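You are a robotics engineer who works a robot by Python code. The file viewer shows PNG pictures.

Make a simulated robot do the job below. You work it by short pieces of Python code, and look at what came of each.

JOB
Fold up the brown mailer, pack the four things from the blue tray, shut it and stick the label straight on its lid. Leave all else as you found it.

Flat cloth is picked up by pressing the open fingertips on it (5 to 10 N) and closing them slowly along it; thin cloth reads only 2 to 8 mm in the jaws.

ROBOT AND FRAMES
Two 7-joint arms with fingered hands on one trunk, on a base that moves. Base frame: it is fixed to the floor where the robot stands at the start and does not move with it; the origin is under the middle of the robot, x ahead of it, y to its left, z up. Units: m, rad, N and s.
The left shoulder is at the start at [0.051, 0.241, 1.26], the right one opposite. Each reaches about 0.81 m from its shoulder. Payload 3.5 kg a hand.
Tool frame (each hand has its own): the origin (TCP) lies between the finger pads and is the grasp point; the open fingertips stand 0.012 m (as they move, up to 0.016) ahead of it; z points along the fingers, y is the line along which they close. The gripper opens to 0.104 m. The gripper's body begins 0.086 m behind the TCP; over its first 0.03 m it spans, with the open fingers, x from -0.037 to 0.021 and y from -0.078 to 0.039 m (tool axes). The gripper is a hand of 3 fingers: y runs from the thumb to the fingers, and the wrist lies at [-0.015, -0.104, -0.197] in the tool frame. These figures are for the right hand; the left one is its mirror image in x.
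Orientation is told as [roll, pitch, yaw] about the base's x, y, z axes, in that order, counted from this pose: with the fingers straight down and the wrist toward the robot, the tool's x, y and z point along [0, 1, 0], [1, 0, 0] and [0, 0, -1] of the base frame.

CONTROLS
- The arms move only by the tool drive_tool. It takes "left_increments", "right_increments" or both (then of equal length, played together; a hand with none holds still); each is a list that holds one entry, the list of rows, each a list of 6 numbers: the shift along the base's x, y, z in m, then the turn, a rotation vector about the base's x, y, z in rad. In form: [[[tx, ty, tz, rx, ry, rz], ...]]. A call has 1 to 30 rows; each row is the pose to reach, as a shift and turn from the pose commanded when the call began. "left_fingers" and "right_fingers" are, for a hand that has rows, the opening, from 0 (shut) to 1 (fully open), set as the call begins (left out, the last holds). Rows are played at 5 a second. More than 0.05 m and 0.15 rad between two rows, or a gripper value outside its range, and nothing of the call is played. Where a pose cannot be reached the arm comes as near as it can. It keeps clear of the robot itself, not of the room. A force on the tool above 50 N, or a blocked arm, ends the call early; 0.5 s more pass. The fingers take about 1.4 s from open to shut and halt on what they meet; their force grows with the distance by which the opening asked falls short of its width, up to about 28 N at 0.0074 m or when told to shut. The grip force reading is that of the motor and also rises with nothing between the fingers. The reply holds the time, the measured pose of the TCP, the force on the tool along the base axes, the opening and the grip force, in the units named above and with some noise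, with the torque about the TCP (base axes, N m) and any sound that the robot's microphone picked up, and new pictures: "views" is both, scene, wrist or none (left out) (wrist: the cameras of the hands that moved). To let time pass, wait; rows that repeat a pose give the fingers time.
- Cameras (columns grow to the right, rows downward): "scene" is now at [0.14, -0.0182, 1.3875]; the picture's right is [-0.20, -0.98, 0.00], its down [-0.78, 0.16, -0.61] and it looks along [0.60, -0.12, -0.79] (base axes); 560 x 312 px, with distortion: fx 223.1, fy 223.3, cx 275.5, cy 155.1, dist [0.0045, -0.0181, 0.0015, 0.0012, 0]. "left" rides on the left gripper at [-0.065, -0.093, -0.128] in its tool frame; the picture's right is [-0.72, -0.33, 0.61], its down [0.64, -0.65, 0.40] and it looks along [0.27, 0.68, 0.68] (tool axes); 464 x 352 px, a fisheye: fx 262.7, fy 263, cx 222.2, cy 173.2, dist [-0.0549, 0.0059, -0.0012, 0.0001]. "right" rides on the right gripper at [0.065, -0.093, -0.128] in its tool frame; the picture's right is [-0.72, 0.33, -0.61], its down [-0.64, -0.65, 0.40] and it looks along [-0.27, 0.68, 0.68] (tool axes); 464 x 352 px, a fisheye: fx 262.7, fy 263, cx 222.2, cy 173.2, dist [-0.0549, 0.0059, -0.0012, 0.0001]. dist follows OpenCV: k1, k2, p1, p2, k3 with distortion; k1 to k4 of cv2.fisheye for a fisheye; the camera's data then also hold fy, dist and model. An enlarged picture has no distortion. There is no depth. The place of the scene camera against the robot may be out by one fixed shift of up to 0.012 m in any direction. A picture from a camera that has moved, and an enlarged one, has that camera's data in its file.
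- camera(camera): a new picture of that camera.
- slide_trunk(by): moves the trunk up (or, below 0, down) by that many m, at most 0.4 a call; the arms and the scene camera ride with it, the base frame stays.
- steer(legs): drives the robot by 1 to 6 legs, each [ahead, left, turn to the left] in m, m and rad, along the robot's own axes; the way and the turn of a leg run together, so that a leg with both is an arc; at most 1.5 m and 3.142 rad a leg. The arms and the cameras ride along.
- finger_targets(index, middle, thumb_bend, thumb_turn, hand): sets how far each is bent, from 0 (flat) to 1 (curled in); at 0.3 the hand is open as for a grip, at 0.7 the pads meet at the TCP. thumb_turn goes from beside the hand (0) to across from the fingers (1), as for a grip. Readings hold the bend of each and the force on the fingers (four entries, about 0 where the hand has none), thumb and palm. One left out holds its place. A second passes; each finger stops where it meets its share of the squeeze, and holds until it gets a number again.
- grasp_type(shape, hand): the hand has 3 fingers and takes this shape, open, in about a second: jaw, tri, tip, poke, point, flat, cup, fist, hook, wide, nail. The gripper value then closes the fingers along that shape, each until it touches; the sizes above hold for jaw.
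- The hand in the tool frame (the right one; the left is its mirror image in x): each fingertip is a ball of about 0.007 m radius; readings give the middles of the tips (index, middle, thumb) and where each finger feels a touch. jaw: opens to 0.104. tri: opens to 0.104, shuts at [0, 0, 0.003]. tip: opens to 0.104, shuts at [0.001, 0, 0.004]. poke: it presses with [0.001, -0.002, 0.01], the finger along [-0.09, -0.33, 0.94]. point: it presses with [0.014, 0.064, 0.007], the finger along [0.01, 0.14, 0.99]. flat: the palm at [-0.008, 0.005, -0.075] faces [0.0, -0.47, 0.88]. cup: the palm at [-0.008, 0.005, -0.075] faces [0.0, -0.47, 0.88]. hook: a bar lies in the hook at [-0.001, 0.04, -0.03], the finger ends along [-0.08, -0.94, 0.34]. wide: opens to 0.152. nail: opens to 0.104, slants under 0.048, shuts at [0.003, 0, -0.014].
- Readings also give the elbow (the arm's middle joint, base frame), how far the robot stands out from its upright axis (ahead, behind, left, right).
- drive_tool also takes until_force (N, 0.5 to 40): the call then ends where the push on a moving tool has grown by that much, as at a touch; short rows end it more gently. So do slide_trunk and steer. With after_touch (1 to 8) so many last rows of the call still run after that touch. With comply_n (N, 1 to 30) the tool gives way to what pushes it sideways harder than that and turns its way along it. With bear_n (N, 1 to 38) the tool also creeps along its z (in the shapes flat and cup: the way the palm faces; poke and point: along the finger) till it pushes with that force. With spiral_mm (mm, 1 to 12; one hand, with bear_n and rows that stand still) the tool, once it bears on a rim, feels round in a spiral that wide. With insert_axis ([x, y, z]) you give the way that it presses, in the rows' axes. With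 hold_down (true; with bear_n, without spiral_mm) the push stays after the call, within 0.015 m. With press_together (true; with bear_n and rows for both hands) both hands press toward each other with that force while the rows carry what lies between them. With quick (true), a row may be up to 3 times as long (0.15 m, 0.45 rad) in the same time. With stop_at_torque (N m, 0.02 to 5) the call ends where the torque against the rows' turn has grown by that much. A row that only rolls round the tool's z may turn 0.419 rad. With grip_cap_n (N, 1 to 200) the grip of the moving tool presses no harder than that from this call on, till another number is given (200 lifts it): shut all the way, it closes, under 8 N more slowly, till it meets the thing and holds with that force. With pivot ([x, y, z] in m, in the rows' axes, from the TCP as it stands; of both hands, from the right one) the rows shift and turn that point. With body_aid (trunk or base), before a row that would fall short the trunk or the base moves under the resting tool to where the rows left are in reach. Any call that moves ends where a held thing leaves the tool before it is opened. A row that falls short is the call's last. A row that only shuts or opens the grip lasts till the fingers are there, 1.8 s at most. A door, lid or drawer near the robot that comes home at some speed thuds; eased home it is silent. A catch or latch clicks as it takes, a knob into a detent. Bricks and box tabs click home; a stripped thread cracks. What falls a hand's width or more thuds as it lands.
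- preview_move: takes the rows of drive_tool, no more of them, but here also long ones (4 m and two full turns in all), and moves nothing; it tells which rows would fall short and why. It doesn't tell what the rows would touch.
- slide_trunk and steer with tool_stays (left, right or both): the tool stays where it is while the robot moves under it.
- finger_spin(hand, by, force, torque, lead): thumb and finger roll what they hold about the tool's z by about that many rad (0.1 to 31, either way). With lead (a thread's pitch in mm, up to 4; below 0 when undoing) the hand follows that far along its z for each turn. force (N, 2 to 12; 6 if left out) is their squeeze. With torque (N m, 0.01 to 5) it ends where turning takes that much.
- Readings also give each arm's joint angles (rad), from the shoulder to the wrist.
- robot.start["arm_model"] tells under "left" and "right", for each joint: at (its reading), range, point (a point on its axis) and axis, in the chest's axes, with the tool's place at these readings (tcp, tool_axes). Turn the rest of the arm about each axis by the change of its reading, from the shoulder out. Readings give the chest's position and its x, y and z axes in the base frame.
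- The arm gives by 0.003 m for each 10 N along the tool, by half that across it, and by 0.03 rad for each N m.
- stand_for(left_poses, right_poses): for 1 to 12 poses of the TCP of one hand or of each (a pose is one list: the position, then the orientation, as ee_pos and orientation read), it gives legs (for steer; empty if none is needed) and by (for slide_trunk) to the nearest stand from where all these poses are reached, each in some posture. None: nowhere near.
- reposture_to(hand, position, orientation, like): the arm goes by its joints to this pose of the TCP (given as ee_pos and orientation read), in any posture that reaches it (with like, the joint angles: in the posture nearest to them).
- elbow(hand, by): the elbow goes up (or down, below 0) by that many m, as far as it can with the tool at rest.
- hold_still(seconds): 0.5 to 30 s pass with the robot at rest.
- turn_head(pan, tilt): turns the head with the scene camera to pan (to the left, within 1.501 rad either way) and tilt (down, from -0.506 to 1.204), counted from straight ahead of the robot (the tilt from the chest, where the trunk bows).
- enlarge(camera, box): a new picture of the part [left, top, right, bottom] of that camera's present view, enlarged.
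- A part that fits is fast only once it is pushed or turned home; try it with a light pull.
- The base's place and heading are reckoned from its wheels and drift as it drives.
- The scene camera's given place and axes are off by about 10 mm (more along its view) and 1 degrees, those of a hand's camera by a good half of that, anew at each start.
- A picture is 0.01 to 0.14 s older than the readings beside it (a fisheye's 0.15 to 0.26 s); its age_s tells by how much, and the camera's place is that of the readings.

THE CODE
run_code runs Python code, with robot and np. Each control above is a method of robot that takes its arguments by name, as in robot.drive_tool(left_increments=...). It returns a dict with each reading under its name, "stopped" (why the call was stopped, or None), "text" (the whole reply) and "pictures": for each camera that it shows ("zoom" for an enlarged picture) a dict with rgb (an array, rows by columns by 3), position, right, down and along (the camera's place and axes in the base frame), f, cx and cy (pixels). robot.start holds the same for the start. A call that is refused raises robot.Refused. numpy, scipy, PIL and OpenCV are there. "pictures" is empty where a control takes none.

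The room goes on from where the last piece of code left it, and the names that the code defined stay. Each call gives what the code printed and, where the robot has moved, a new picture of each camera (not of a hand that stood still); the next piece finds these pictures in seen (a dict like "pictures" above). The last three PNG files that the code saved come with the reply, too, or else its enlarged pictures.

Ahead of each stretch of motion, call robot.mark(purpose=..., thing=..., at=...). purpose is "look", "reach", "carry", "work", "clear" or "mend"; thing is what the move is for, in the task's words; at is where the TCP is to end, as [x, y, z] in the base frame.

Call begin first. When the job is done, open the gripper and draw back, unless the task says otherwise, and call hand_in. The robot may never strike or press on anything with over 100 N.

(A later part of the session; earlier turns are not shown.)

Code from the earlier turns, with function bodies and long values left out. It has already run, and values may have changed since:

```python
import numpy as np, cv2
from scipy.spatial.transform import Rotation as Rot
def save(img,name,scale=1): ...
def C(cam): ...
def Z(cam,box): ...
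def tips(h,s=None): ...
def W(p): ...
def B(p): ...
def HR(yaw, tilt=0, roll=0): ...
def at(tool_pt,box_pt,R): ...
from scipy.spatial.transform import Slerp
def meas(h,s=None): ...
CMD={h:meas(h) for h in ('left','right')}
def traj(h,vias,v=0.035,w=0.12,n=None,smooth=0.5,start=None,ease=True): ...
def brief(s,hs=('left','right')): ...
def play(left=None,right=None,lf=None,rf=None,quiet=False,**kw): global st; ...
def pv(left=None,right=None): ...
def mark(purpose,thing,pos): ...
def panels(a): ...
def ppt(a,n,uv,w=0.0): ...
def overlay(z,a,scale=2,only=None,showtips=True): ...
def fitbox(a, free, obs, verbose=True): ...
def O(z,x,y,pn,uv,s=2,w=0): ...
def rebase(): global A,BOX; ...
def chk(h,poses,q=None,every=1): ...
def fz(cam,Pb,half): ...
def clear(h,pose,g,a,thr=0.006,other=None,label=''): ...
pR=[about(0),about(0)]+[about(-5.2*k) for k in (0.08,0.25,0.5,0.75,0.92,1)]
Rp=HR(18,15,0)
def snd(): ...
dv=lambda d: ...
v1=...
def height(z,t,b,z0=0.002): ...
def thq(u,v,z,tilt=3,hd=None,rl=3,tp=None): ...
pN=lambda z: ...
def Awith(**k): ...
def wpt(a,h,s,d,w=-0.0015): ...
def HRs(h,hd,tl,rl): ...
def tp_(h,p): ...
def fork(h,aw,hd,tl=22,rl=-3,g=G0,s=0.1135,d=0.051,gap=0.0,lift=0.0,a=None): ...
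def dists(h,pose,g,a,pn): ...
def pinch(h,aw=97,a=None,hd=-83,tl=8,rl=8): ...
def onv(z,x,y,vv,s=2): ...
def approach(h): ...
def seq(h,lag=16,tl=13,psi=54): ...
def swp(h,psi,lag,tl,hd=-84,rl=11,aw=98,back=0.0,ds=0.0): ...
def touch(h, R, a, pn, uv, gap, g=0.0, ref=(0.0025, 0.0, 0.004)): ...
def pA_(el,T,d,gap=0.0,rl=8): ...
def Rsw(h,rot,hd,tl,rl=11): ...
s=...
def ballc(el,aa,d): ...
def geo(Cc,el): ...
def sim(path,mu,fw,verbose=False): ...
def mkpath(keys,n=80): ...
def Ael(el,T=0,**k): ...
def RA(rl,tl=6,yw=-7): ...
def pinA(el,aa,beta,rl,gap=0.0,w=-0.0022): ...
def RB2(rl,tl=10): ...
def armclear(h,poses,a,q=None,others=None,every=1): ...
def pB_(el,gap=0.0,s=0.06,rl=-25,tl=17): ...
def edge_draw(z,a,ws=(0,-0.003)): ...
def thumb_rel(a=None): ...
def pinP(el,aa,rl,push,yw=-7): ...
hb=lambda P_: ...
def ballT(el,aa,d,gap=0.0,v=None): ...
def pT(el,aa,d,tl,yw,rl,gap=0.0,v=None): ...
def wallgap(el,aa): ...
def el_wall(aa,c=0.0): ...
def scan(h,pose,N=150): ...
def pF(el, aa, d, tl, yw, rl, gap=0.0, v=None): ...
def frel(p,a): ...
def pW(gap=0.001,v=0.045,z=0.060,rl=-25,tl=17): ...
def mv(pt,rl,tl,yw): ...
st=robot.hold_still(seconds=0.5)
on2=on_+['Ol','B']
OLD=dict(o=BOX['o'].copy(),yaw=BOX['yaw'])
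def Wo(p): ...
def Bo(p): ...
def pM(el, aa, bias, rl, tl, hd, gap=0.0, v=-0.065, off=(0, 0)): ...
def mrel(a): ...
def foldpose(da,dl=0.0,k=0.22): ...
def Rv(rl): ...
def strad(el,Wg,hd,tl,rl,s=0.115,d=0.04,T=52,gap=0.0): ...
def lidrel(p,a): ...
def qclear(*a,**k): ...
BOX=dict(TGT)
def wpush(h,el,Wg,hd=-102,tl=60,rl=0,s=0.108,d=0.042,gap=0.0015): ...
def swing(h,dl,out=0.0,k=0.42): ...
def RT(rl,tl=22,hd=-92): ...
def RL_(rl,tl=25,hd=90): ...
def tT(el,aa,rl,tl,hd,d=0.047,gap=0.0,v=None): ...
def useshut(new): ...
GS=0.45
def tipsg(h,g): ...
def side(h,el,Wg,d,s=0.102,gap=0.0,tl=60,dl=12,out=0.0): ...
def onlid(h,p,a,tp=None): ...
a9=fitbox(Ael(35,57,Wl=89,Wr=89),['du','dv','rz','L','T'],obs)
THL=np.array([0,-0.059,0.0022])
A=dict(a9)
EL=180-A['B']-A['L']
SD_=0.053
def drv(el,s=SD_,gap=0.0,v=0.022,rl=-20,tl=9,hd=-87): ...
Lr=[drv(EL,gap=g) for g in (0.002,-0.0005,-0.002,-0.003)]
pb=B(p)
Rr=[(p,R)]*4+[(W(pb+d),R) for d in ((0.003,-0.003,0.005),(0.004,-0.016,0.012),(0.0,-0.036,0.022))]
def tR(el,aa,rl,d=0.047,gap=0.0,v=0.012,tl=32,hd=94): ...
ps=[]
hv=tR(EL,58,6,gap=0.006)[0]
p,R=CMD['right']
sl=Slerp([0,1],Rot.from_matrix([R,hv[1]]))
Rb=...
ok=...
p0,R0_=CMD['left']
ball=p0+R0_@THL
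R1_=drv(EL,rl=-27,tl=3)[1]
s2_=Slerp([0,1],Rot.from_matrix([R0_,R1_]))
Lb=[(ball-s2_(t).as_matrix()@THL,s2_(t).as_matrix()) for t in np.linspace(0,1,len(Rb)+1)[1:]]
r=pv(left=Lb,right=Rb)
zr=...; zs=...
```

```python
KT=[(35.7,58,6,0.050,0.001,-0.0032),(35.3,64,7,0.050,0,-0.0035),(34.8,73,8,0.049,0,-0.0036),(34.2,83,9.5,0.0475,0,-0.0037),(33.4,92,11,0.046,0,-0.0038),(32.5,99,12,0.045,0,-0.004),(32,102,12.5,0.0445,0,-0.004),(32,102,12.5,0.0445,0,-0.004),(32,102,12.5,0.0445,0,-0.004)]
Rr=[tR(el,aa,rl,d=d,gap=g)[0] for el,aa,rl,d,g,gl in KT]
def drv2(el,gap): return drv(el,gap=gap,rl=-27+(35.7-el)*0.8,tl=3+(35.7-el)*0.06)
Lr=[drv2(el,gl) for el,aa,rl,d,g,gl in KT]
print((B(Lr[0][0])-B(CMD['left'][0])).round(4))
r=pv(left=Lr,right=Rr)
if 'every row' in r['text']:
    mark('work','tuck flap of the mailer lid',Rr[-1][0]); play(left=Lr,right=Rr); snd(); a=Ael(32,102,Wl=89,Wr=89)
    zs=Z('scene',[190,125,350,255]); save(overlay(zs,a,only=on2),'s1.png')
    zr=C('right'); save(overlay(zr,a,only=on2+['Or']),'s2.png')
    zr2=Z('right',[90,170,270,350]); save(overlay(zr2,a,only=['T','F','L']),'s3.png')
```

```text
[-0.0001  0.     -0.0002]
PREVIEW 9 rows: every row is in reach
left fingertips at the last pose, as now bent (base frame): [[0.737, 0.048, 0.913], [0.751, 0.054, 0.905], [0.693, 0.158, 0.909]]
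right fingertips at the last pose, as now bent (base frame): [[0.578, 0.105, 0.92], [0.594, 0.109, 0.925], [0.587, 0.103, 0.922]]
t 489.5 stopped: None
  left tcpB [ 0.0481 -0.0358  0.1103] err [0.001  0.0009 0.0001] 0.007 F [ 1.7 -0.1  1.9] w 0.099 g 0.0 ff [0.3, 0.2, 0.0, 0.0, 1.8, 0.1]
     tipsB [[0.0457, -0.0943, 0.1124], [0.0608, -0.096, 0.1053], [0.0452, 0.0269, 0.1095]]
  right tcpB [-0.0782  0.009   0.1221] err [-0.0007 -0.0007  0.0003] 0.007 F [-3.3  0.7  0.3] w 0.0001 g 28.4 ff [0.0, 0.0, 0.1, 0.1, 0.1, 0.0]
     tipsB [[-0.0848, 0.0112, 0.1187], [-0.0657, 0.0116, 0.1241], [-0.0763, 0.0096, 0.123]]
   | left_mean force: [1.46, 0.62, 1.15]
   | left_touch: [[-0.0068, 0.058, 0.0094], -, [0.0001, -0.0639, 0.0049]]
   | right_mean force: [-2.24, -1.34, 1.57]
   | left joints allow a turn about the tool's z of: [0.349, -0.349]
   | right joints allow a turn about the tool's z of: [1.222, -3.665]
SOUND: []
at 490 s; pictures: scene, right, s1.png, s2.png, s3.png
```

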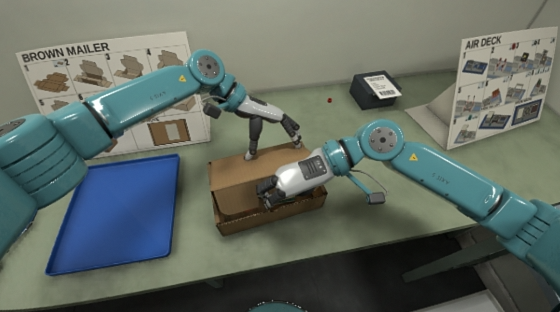

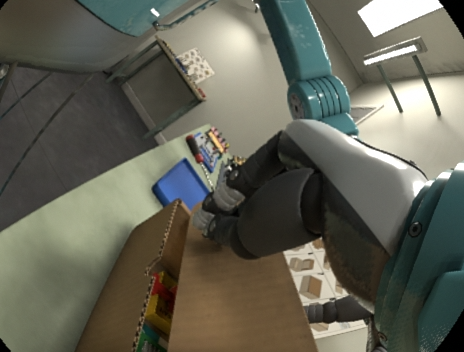

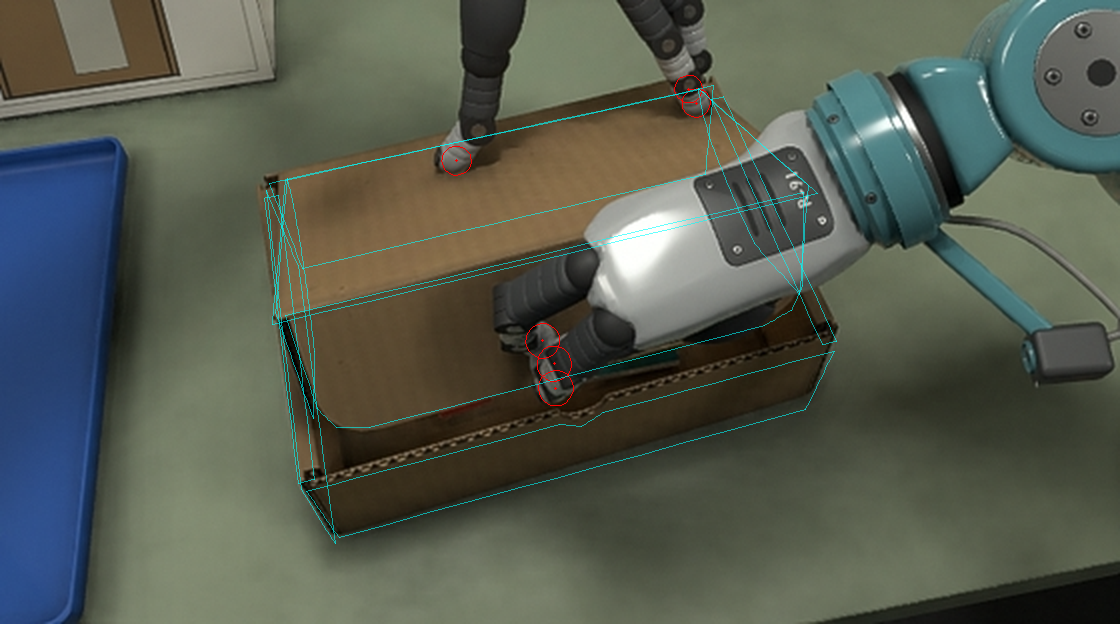

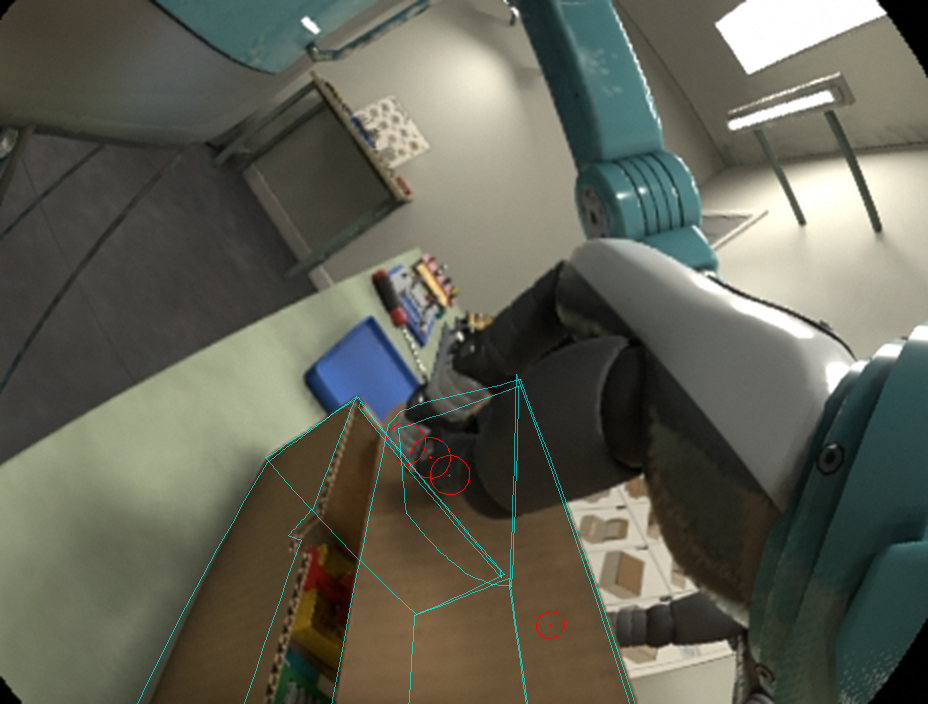

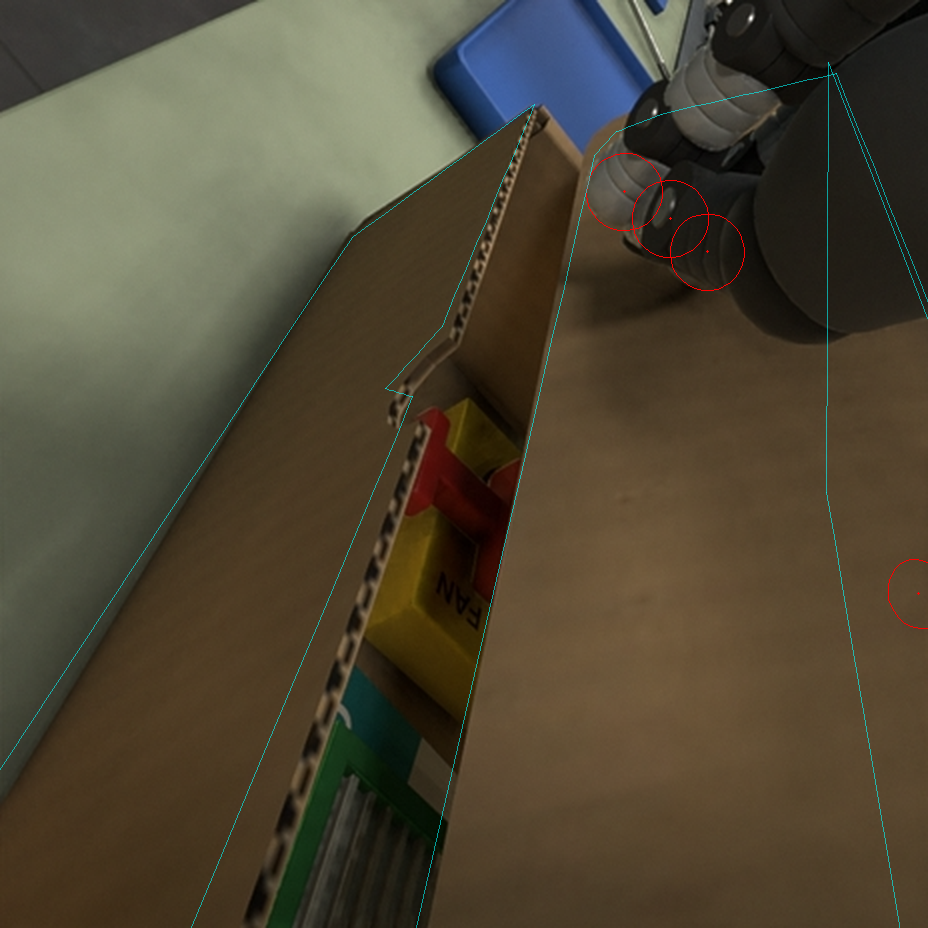

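```python
w_=-0.003
obs=[O(zs,279,318,'L',(0.3085,0.1125),w=w_),O(zs,308,481,'F',(-0.154,0.1205)),O(zs,830,333,'F',(-0.154,-0.1205)),O(zs,555,410,'F',(-0.154,0.01)),O(zs,370,428,'T',(0.378,0.089),w=w_),O(zs,765,326,'T',(0.378,-0.089),w=w_),O(zs,270,179,'B',(0.155,0.1205),w=-0.0015),O(zs,712,79,'B',(0.155,-0.1205),w=-0.0015),
O(zr2,543,110,'F',(-0.154,0.1205)),O(zr2,462,340,'F',(-0.154,0.01)),O(zr2,429,432,'F',(-0.154,-0.01)),O(zr2,584,160,'T',(0.378,0.089),w=w_)]
a10=fitbox(Ael(32,100,Wl=89,Wr=89,du=0.004),['du','dv','rz','L','T'],obs); print('el',180-a10['B']-a10['L'])
for v in (0.089,-0.089): print(ppt(a10,'T',(0.378,v),-0.003).round(4),ppt(a10,'F',(-0.154,v)).round(4))
save(overlay(zr2,a10,only=['T','F','L']),'s3.png'); save(overlay(zs,a10,only=on2),'s1.png')
```

```text
{'du': 0.0051, 'dv': -0.0004, 'rz': 0.4937, 'L': 63.7963, 'T': 100.8527} res mm [1.7 0.3 2.8 2.3 1.8 0.3 2.3 2.5 1.8 1.7 1.5 0.6]
el 30.39229999999999
[-0.0684  0.088   0.0872] [-0.0773  0.0879  0.0737]
[-0.0668 -0.09    0.0872] [-0.0758 -0.0901  0.0737]
at 490 s; pictures: s3.png, s1.png
```

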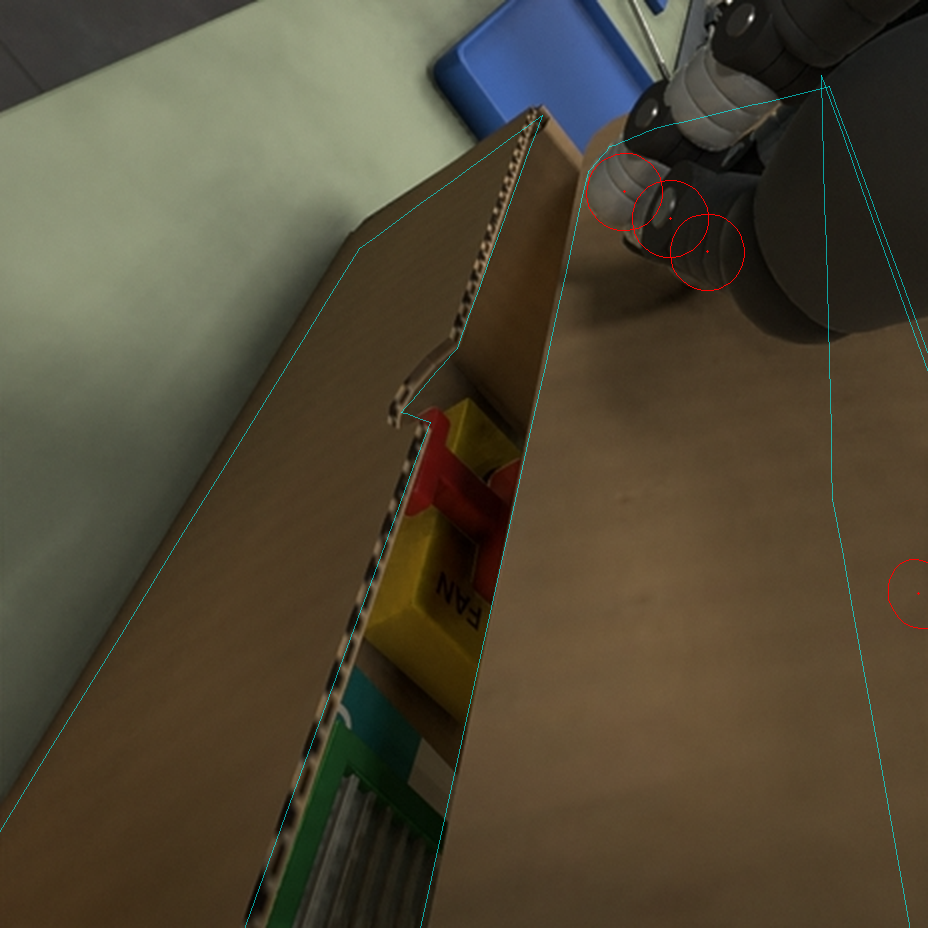

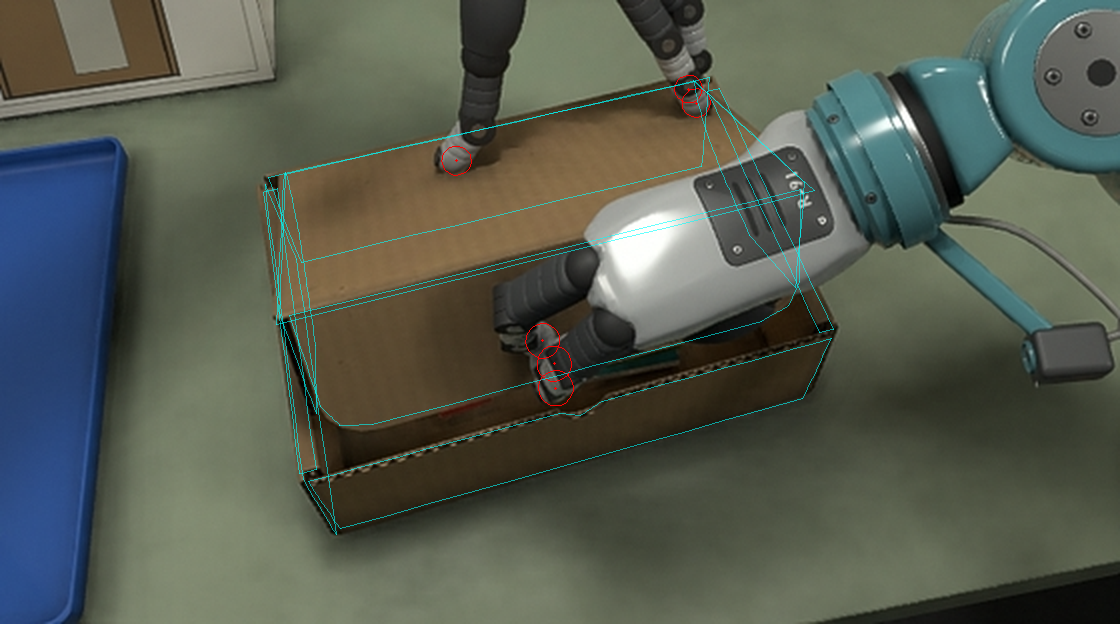

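```python
A=dict(a10); rebase(); EL=180-A['B']-A['L']
S0={h:CMD[h] for h in CMD}; PT={'left':THL,'right':np.array([-0.012,0.002,0.0045])}
def hsw(h,dl,k,extra=(0,0,0)):
    p,R=S0[h]; pin=p+R@PT[h]; h0=W((0.0833,0,0.074)); h0=h0+dv((0,1,0))*((pin-h0)@dv((0,1,0)))
    R2=Rv(k*dl)@R; return (h0+Rv(dl)@(pin-h0)-R2@PT[h]+dv(extra),R2)
dls=[1,3,5.3,7.5,9.3,10,10,10]
Lr=[hsw('left',d,0.9,np.array([-0.45,0,-0.9])*min(0.0012,0.0006*d)) for d in dls]; Rr=[hsw('right',d,0.2) for d in dls]
clear('right',Rr[-1],0.0,Ael(EL-10,101,Wl=89,Wr=89),0.012); clear('left',Lr[-1],1.0,Ael(EL-10,101,Wl=89,Wr=89),0.012)
r=pv(left=Lr,right=Rr)
if 'every row' in r['text']:
    mark('work','lid and tuck flap of the mailer',Rr[-1][0]); play(left=Lr,right=Rr); snd(); a=Ael(EL-10,101,Wl=89,Wr=89)
    zs=Z('scene',[190,125,350,255]); save(overlay(zs,a,only=on2),'s1.png')
    zr2=Z('right',[90,170,270,350]); save(overlay(zr2,a,only=['T','F','L']),'s3.png')
```

```text
{'m_tip|T': 4, 'm_dist|T': 6, 't_tip|F': 9, 'i_tip|F': 12}
 {'t_tip|L': -7, 't_dist|L': -2, 'm_tip|L': 0, 'i_tip|L': 0, 'i_dist|L': 4, 'm_dist|L': 4, 'm_tip|Wr': 11}
PREVIEW 8 rows: every row is in reach
left fingertips at the last pose, as now bent (base frame): [[0.731, 0.046, 0.904], [0.746, 0.052, 0.899], [0.687, 0.16, 0.902]]
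right fingertips at the last pose, as now bent (base frame): [[0.573, 0.101, 0.891], [0.59, 0.108, 0.898], [0.581, 0.103, 0.896]]
t 494.3 stopped: None
  left tcpB [ 0.0362 -0.0371  0.103 ] err [ 0.0007 -0.0004  0.0018] 0.008 F [ 2.6 -0.6  3.7] w 0.0998 g 0.1 ff [0.0, 1.9, 0.0, 0.0, 2.2, 0.0]
     tipsB [[0.033, -0.0955, 0.1048], [0.0484, -0.0963, 0.099], [0.0336, 0.0268, 0.1019]]
  right tcpB [-0.0887  0.0106  0.0935] err [-0.0002 -0.0002 -0.0005] 0.007 F [-2.9 -0.7  0.2] w 0.0001 g 28.0 ff [0.0, 0.0, 0.1, 0.1, 0.1, 0.1]
     tipsB [[-0.0952, 0.013, 0.0898], [-0.0766, 0.0133, 0.0956], [-0.0869, 0.0112, 0.0945]]
   | left_mean force: [2.8, 0.9, 3.4]
   | left_touch: [-, [0.0071, 0.0621, 0.012], [0.0, -0.0643, 0.0043]]
   | right_mean force: [-2.8, -2.19, 0.47]
   | left joints allow a turn about the tool's z of: [0.524, -0.175]
   | right joints allow a turn about the tool's z of: [1.396, -3.84]
SOUND: []
at 495 s; pictures: scene, right, left, s1.png, s3.png
```

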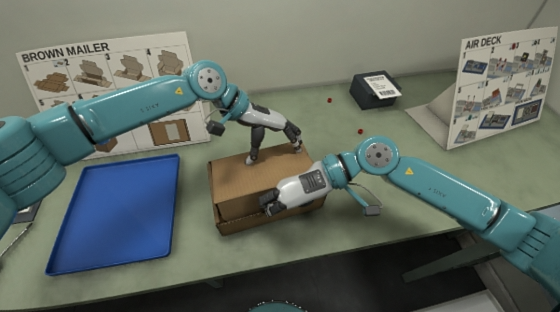

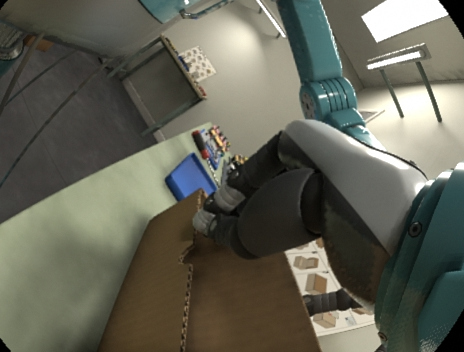

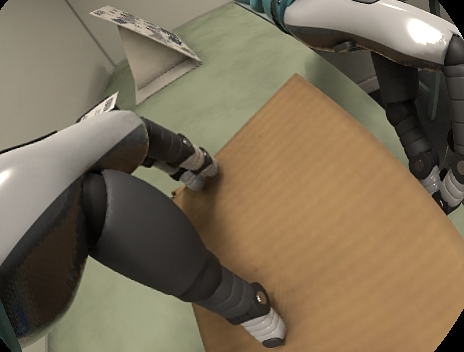

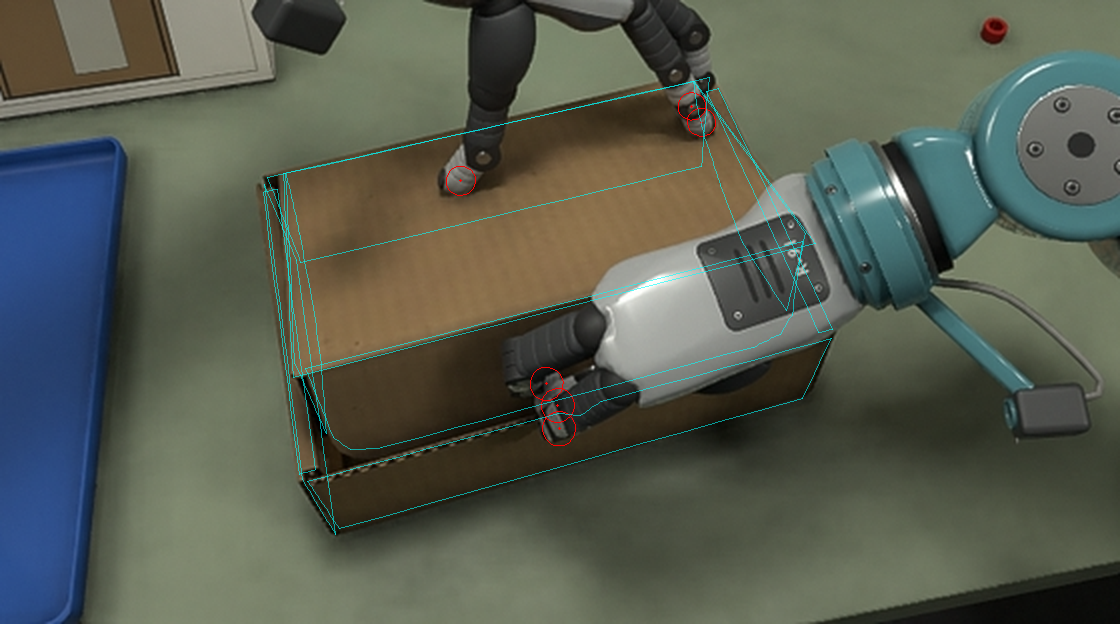

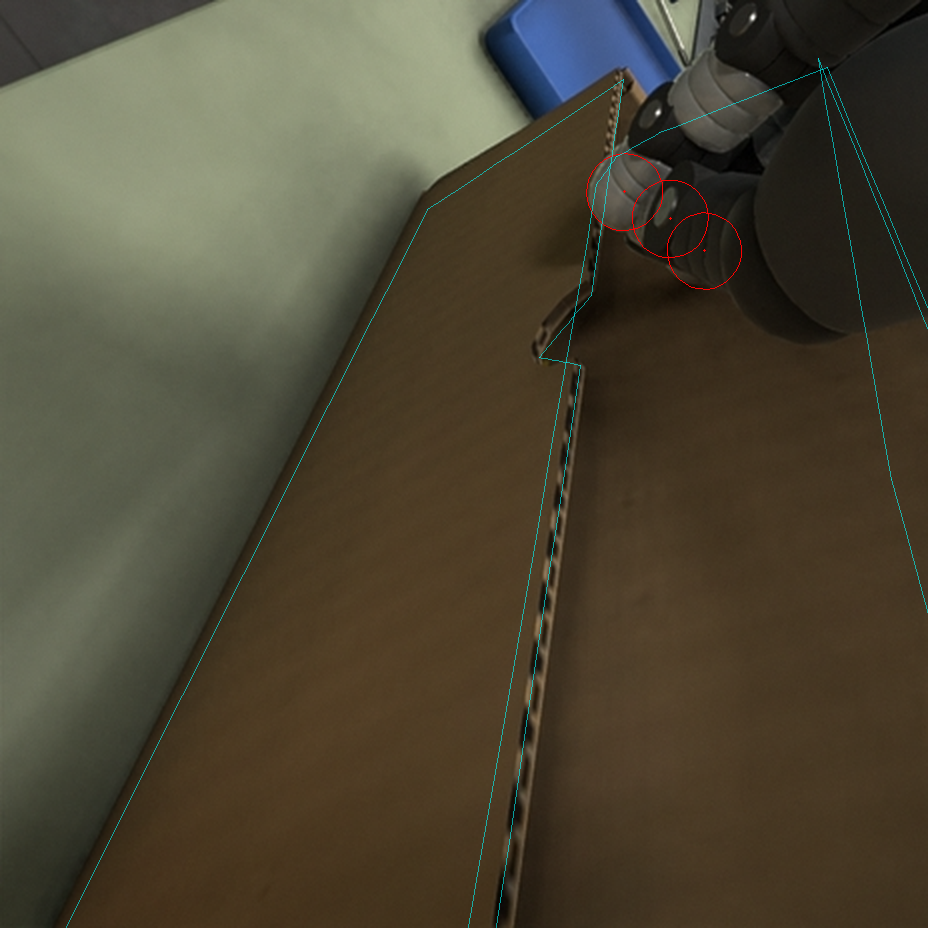

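```python
import inspect
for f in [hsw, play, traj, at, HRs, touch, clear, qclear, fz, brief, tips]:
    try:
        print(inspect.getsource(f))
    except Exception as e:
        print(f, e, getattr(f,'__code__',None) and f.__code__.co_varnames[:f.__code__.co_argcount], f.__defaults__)
print(A, BOX, OLD, EL)
s=C('scene'); save(s,'s.png',2)
```

```text
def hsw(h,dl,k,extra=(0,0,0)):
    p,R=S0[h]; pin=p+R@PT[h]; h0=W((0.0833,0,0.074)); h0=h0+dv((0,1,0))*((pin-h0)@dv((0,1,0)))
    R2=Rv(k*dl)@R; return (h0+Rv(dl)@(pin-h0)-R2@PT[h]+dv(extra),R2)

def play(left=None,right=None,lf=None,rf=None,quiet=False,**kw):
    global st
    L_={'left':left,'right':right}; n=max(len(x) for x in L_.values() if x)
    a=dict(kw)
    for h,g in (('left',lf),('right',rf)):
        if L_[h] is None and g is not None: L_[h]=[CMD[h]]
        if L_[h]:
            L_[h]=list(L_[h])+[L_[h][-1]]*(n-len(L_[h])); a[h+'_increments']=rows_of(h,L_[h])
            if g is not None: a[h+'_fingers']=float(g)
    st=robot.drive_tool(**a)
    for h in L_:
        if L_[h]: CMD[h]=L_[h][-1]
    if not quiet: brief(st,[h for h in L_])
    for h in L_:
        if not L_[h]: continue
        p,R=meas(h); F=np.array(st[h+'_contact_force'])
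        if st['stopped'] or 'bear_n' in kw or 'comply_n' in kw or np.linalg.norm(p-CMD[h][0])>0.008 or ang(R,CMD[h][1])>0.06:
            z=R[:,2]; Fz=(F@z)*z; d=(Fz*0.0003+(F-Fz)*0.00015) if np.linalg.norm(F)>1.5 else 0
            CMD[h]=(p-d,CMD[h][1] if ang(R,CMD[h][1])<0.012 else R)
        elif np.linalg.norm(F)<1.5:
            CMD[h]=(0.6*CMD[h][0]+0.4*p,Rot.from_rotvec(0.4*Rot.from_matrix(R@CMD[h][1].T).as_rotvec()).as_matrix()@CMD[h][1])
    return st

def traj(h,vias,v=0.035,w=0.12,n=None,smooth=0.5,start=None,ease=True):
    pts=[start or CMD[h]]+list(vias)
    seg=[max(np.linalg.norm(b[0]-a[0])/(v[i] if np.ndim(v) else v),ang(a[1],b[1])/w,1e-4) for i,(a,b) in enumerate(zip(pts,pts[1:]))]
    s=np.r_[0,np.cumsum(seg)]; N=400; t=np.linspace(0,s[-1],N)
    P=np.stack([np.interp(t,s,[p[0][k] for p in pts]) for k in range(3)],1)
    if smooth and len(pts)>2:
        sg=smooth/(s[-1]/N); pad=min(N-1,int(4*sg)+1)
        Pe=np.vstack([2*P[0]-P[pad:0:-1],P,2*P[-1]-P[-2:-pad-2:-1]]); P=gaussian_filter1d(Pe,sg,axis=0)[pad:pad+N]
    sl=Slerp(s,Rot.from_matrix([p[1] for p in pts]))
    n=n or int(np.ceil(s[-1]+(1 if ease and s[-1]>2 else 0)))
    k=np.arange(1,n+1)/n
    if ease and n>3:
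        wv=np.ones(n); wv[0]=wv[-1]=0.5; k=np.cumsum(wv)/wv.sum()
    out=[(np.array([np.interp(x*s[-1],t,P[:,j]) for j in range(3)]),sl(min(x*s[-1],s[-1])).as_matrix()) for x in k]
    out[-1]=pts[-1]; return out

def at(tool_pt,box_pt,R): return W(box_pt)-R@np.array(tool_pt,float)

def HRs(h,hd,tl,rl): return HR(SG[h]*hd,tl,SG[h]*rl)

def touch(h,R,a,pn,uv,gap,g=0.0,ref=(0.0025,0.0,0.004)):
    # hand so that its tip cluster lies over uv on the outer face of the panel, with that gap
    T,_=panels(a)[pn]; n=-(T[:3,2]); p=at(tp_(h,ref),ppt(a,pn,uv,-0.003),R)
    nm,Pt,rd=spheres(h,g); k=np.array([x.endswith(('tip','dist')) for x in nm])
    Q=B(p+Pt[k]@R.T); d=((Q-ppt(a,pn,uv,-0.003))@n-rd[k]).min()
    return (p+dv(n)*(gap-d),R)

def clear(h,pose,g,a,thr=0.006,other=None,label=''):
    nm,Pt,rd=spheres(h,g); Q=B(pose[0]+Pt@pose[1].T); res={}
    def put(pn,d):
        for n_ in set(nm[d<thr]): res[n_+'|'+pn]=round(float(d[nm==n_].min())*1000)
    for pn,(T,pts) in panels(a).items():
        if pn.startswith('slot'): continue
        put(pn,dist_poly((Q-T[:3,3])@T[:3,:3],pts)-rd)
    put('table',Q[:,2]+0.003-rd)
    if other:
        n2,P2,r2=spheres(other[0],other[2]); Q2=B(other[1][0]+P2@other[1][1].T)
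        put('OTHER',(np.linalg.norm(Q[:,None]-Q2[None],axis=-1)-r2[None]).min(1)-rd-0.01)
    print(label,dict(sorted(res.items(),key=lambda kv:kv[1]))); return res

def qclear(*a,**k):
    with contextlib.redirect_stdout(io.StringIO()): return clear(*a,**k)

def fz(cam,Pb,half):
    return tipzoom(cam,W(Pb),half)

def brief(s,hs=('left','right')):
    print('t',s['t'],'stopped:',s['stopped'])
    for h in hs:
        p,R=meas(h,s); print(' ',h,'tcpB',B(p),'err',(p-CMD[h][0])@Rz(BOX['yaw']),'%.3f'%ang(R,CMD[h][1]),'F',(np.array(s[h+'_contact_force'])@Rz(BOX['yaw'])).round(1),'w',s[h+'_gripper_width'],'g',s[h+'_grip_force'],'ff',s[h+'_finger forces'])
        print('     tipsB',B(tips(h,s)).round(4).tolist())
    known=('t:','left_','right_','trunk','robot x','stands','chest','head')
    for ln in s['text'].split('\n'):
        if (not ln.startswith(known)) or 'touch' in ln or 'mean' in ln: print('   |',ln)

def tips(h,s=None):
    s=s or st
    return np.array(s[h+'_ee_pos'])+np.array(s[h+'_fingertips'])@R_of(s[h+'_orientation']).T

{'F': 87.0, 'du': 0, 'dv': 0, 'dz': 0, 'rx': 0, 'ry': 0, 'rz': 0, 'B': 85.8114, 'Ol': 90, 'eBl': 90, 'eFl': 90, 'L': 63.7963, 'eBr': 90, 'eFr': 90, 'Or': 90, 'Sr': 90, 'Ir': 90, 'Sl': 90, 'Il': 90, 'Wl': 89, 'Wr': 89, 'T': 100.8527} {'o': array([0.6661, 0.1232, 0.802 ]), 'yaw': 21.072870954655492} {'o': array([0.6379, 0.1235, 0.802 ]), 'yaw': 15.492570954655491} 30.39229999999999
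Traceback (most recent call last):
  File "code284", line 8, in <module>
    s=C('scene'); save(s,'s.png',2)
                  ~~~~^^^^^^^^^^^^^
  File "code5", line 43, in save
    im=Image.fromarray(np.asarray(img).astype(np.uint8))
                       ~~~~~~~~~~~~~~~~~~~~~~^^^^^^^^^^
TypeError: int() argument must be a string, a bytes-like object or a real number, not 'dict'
at 495 s; pictures: none, as the robot has not moved
```

```python
s=C('scene'); save(s['rgb'],'s.png',2)
z=fz('scene',(-0.02,0,0.06),75); save(z['rgb'],'z.png',2)
r_=C('right'); save(r_['rgb'],'r.png',2)
```

```text
at 495 s; pictures: s.png, z.png, r.png
```

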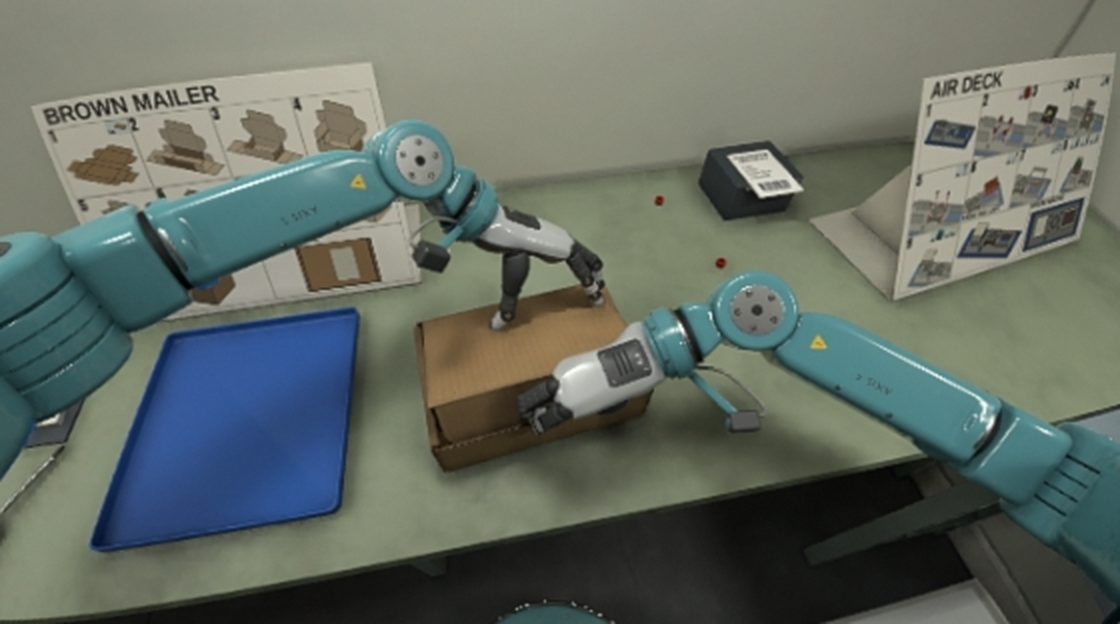

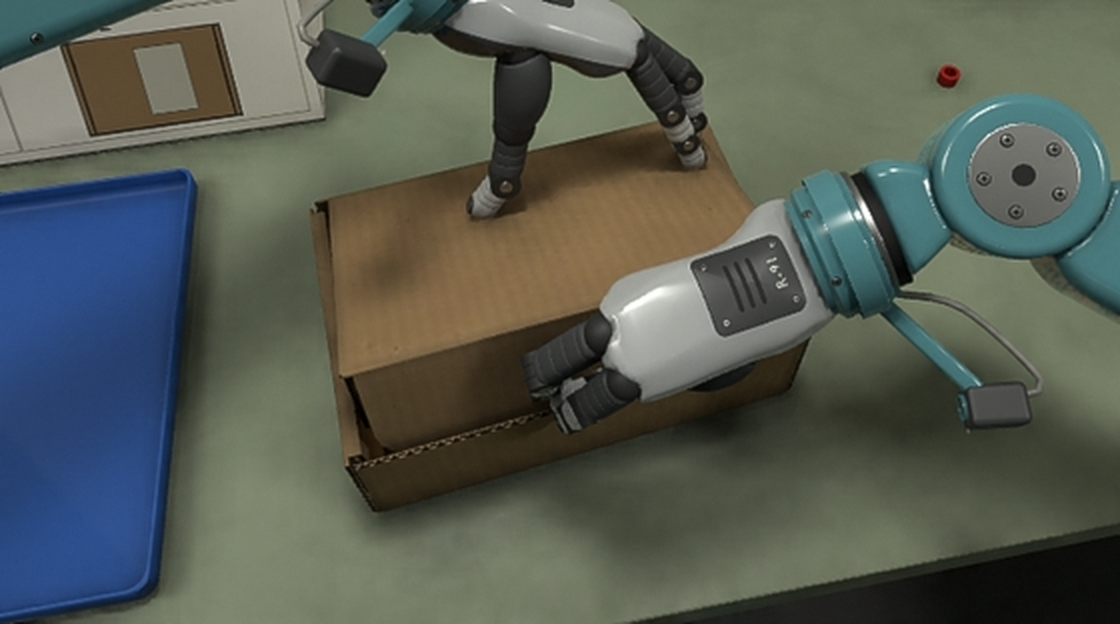

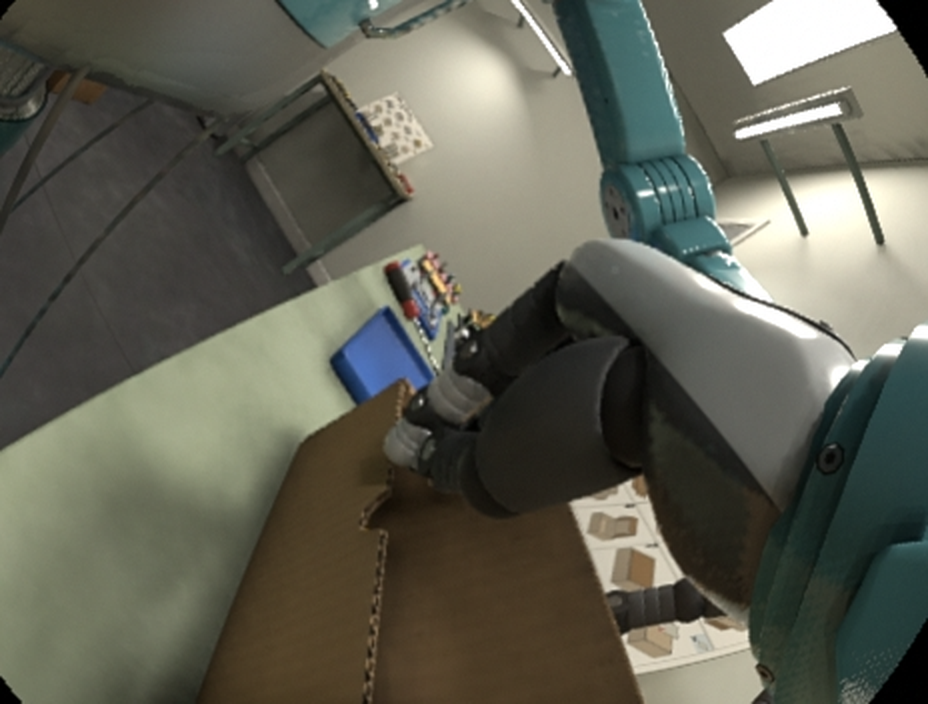

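```python
def tuckang(el):
    # tuck angle so that it rests on the front wall's top inner edge
    from scipy.optimize import brentq
    def f(T):
        a=Ael(el,T); Tm,_=panels(a)['T']; p=np.array([-0.0816,0,0.074]); return (p-Tm[:3,3])@Tm[:3,2]+0.003
    return brentq(f,60,130)
for el in (20.4,16,12,8,4):
    print(el,round(tuckang(el),1),ppt(Ael(el,tuckang(el)),'L',(0.3085,0),-0.003).round(4),ppt(Ael(el,tuckang(el)),'T',(0.378,0),0).round(4))
ex=0.0012*np.array([-0.45,0,-0.9])
print(B(CMD['left'][0]),B(hsw('left',10,0.9,ex)[0]))
Lp=[hsw('left',d,0.9,ex) for d in (11,12.5,14,15.5,17,18,18.4,18.4,18.4)]
pR,RR=CMD['right']
R2=Rv(10)@HR(94,28,0)
a12=Ael(12,tuckang(12),Wl=89,Wr=89)
over=touch('right',R2,a12,'L',(0.155+0.133,0.0),0.012)
v1=(pR+dv((-0.012,0,0.003)),RR); v2=(W((-0.098,0.006,0.132)),R2)
Rp=traj('right',[v1,v2,over],v=[0.006,0.018,0.018],n=9,smooth=0.3)
for i,(l,r) in enumerate(zip(Lp,Rp)):
    el=EL-(11,12.5,14,15.5,17,18,18.4,18.4,18.4)[i]
    print(i,B(r[0]).round(3),qclear('right',r,0,Ael(el,tuckang(el),Wl=89,Wr=89),0.006,other=('left',l,1.0)))
r=pv(left=Lp,right=Rp)
```

```text
20.4 89.6 [-0.0587  0.      0.1296] [-0.0827  0.      0.0626]
16 84.6 [-0.0625  0.      0.1184] [-0.0871  0.      0.0516]
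12 78.4 [-0.0652  0.      0.1081] [-0.0922  0.      0.0422]
8 68.8 [-0.0672  0.      0.0975] [-0.1002  0.      0.0345]
Traceback (most recent call last):
  File "code286", line 8, in <module>
    print(el,round(tuckang(el),1),ppt(Ael(el,tuckang(el)),'L',(0.3085,0),-0.003).round(4),ppt(Ael(el,tuckang(el)),'T',(0.378,0),0).round(4))
                   ~~~~~~~^^^^
  File "code286", line 6, in tuckang
    return brentq(f,60,130)
ValueError: f(a) and f(b) must have different signs
at 495 s; pictures: none, as the robot has not moved
```

```python
def tuckang(el):
    from scipy.optimize import brentq
    return brentq(lambda T: ppt(Ael(el,T),'T',(0.378,0),-0.003)[0]+0.0816,50,130)
for el in (20.4,16,12,8,4,0):
    print(el,round(tuckang(el),1),ppt(Ael(el,tuckang(el)),'L',(0.3085,0),-0.003).round(4),ppt(Ael(el,tuckang(el)),'T',(0.378,0),0).round(4))
ex=0.0012*np.array([-0.45,0,-0.9])
print(B(CMD['left'][0]),B(hsw('left',10,0.9,ex)[0]))
DL=(11,12.5,14,15.5,17,18,18.4,18.4,18.4)
Lp=[hsw('left',d,0.9,ex) for d in DL]
pR,RR=CMD['right']
R2=Rv(10)@HR(94,28,0)
a12=Ael(12,tuckang(12),Wl=89,Wr=89)
over=touch('right',R2,a12,'L',(0.155+0.133,0.0),0.012)
v1=(pR+dv((-0.014,0,0.003)),RR); v2=(W((-0.098,0.006,0.136)),R2)
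Rp=traj('right',[v1,v2,over],v=[0.006,0.018,0.018],n=9,smooth=0.3)
for i,(l,r) in enumerate(zip(Lp,Rp)):
    el=EL-DL[i]
    print(i,B(r[0]).round(3),qclear('right',r,0,Ael(el,tuckang(el),Wl=89,Wr=89),0.006,other=('left',l,1.0)))
r=pv(left=Lp,right=Rp)
```

```text
20.4 93.1 [-0.0587  0.      0.1296] [-0.0787  0.      0.0613]
16 91.9 [-0.0625  0.      0.1184] [-0.0787  0.      0.0491]
12 90.1 [-0.0652  0.      0.1081] [-0.0787  0.      0.0381]
8 87.7 [-0.0672  0.      0.0975] [-0.0786  0.      0.0273]
4 84.6 [-0.0685  0.      0.0869] [-0.0786  0.      0.0164]
0 80.9 [-0.0689  0.      0.0762] [-0.0786  0.      0.0057]
[ 0.0355 -0.0367  0.1012] [ 0.0355 -0.0367  0.1012]
0 [-0.091  0.011  0.095] {'m_tip|T': 3, 'm_dist|T': 4}
1 [-0.097  0.011  0.096] {}
2 [-0.102  0.011  0.099] {}
3 [-0.101  0.009  0.114] {}
4 [-0.098  0.007  0.131] {}
5 [-0.086  0.004  0.134] {}
6 [-0.069  0.002  0.132] {}
7 [-0.052 -0.001  0.129] {}
8 [-0.044 -0.002  0.128] {}
PREVIEW 9 rows: every row is in reach
left fingertips at the last pose, as now bent (base frame): [[0.727, 0.045, 0.896], [0.743, 0.05, 0.893], [0.684, 0.159, 0.895]]
right fingertips at the last pose, as now bent (base frame): [[0.62, 0.104, 0.926], [0.634, 0.112, 0.93], [0.627, 0.107, 0.931]]
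at 495 s; pictures: scene
```

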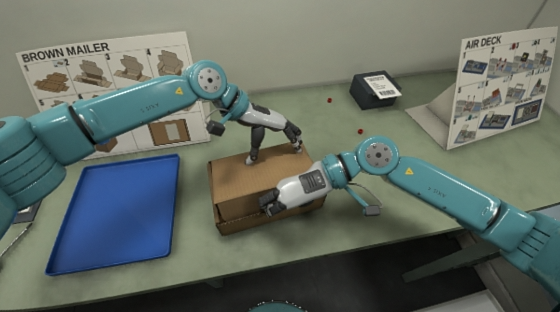

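```python
mark('work','lid of the mailer',Lp[-1][0])
DL=(11,12.5,14,15.5,17,18.4)
Lp=[hsw('left',d,0.9,ex) for d in DL]
Rp=traj('right',[v1,(W((-0.102,0.008,0.118)),R2),(W((-0.090,0.004,0.136)),R2)],v=[0.006,0.018,0.018],n=6,smooth=0.3)
play(left=Lp,right=Rp,until_force=10); snd()
z=fz('scene',(-0.02,0,0.06),75); save(overlay(z,Ael(12,90,Wl=89,Wr=89),only=on2),'z.png')
r_=C('right'); save(r_['rgb'],'r.png',2)
```

```text
t 498.1 stopped: None
  left tcpB [ 0.032  -0.0373  0.0981] err [ 0.0001 -0.0006  0.0041] 0.002 F [2.1 1.5 8.5] w 0.0998 g 0.1 ff [0.4, 4.1, 0.0, 0.1, 4.1, 0.1]
     tipsB [[0.029, -0.0957, 0.0993], [0.045, -0.0965, 0.0956], [0.0293, 0.0262, 0.0976]]
  right tcpB [-0.0911  0.0048  0.1359] err [-0.0011  0.0008 -0.0001] 0.003 F [-0.5 -0.5 -0.4] w 0.0001 g 28.5 ff [0.0, 0.0, 0.0, 0.0, 0.0, 0.0]
     tipsB [[-0.0975, 0.0045, 0.1325], [-0.0826, 0.0093, 0.1359], [-0.0901, 0.0069, 0.1364]]
   | left_touch: [-, [0.007, 0.0611, 0.0121], [-0.0008, -0.0652, 0.0029]]
   | left joints allow a turn about the tool's z of: [0.873, 0.0]
   | right joints allow a turn about the tool's z of: [0.873, -3.665]
SOUND: []
at 498 s; pictures: scene, right, left, z.png, r.png
```

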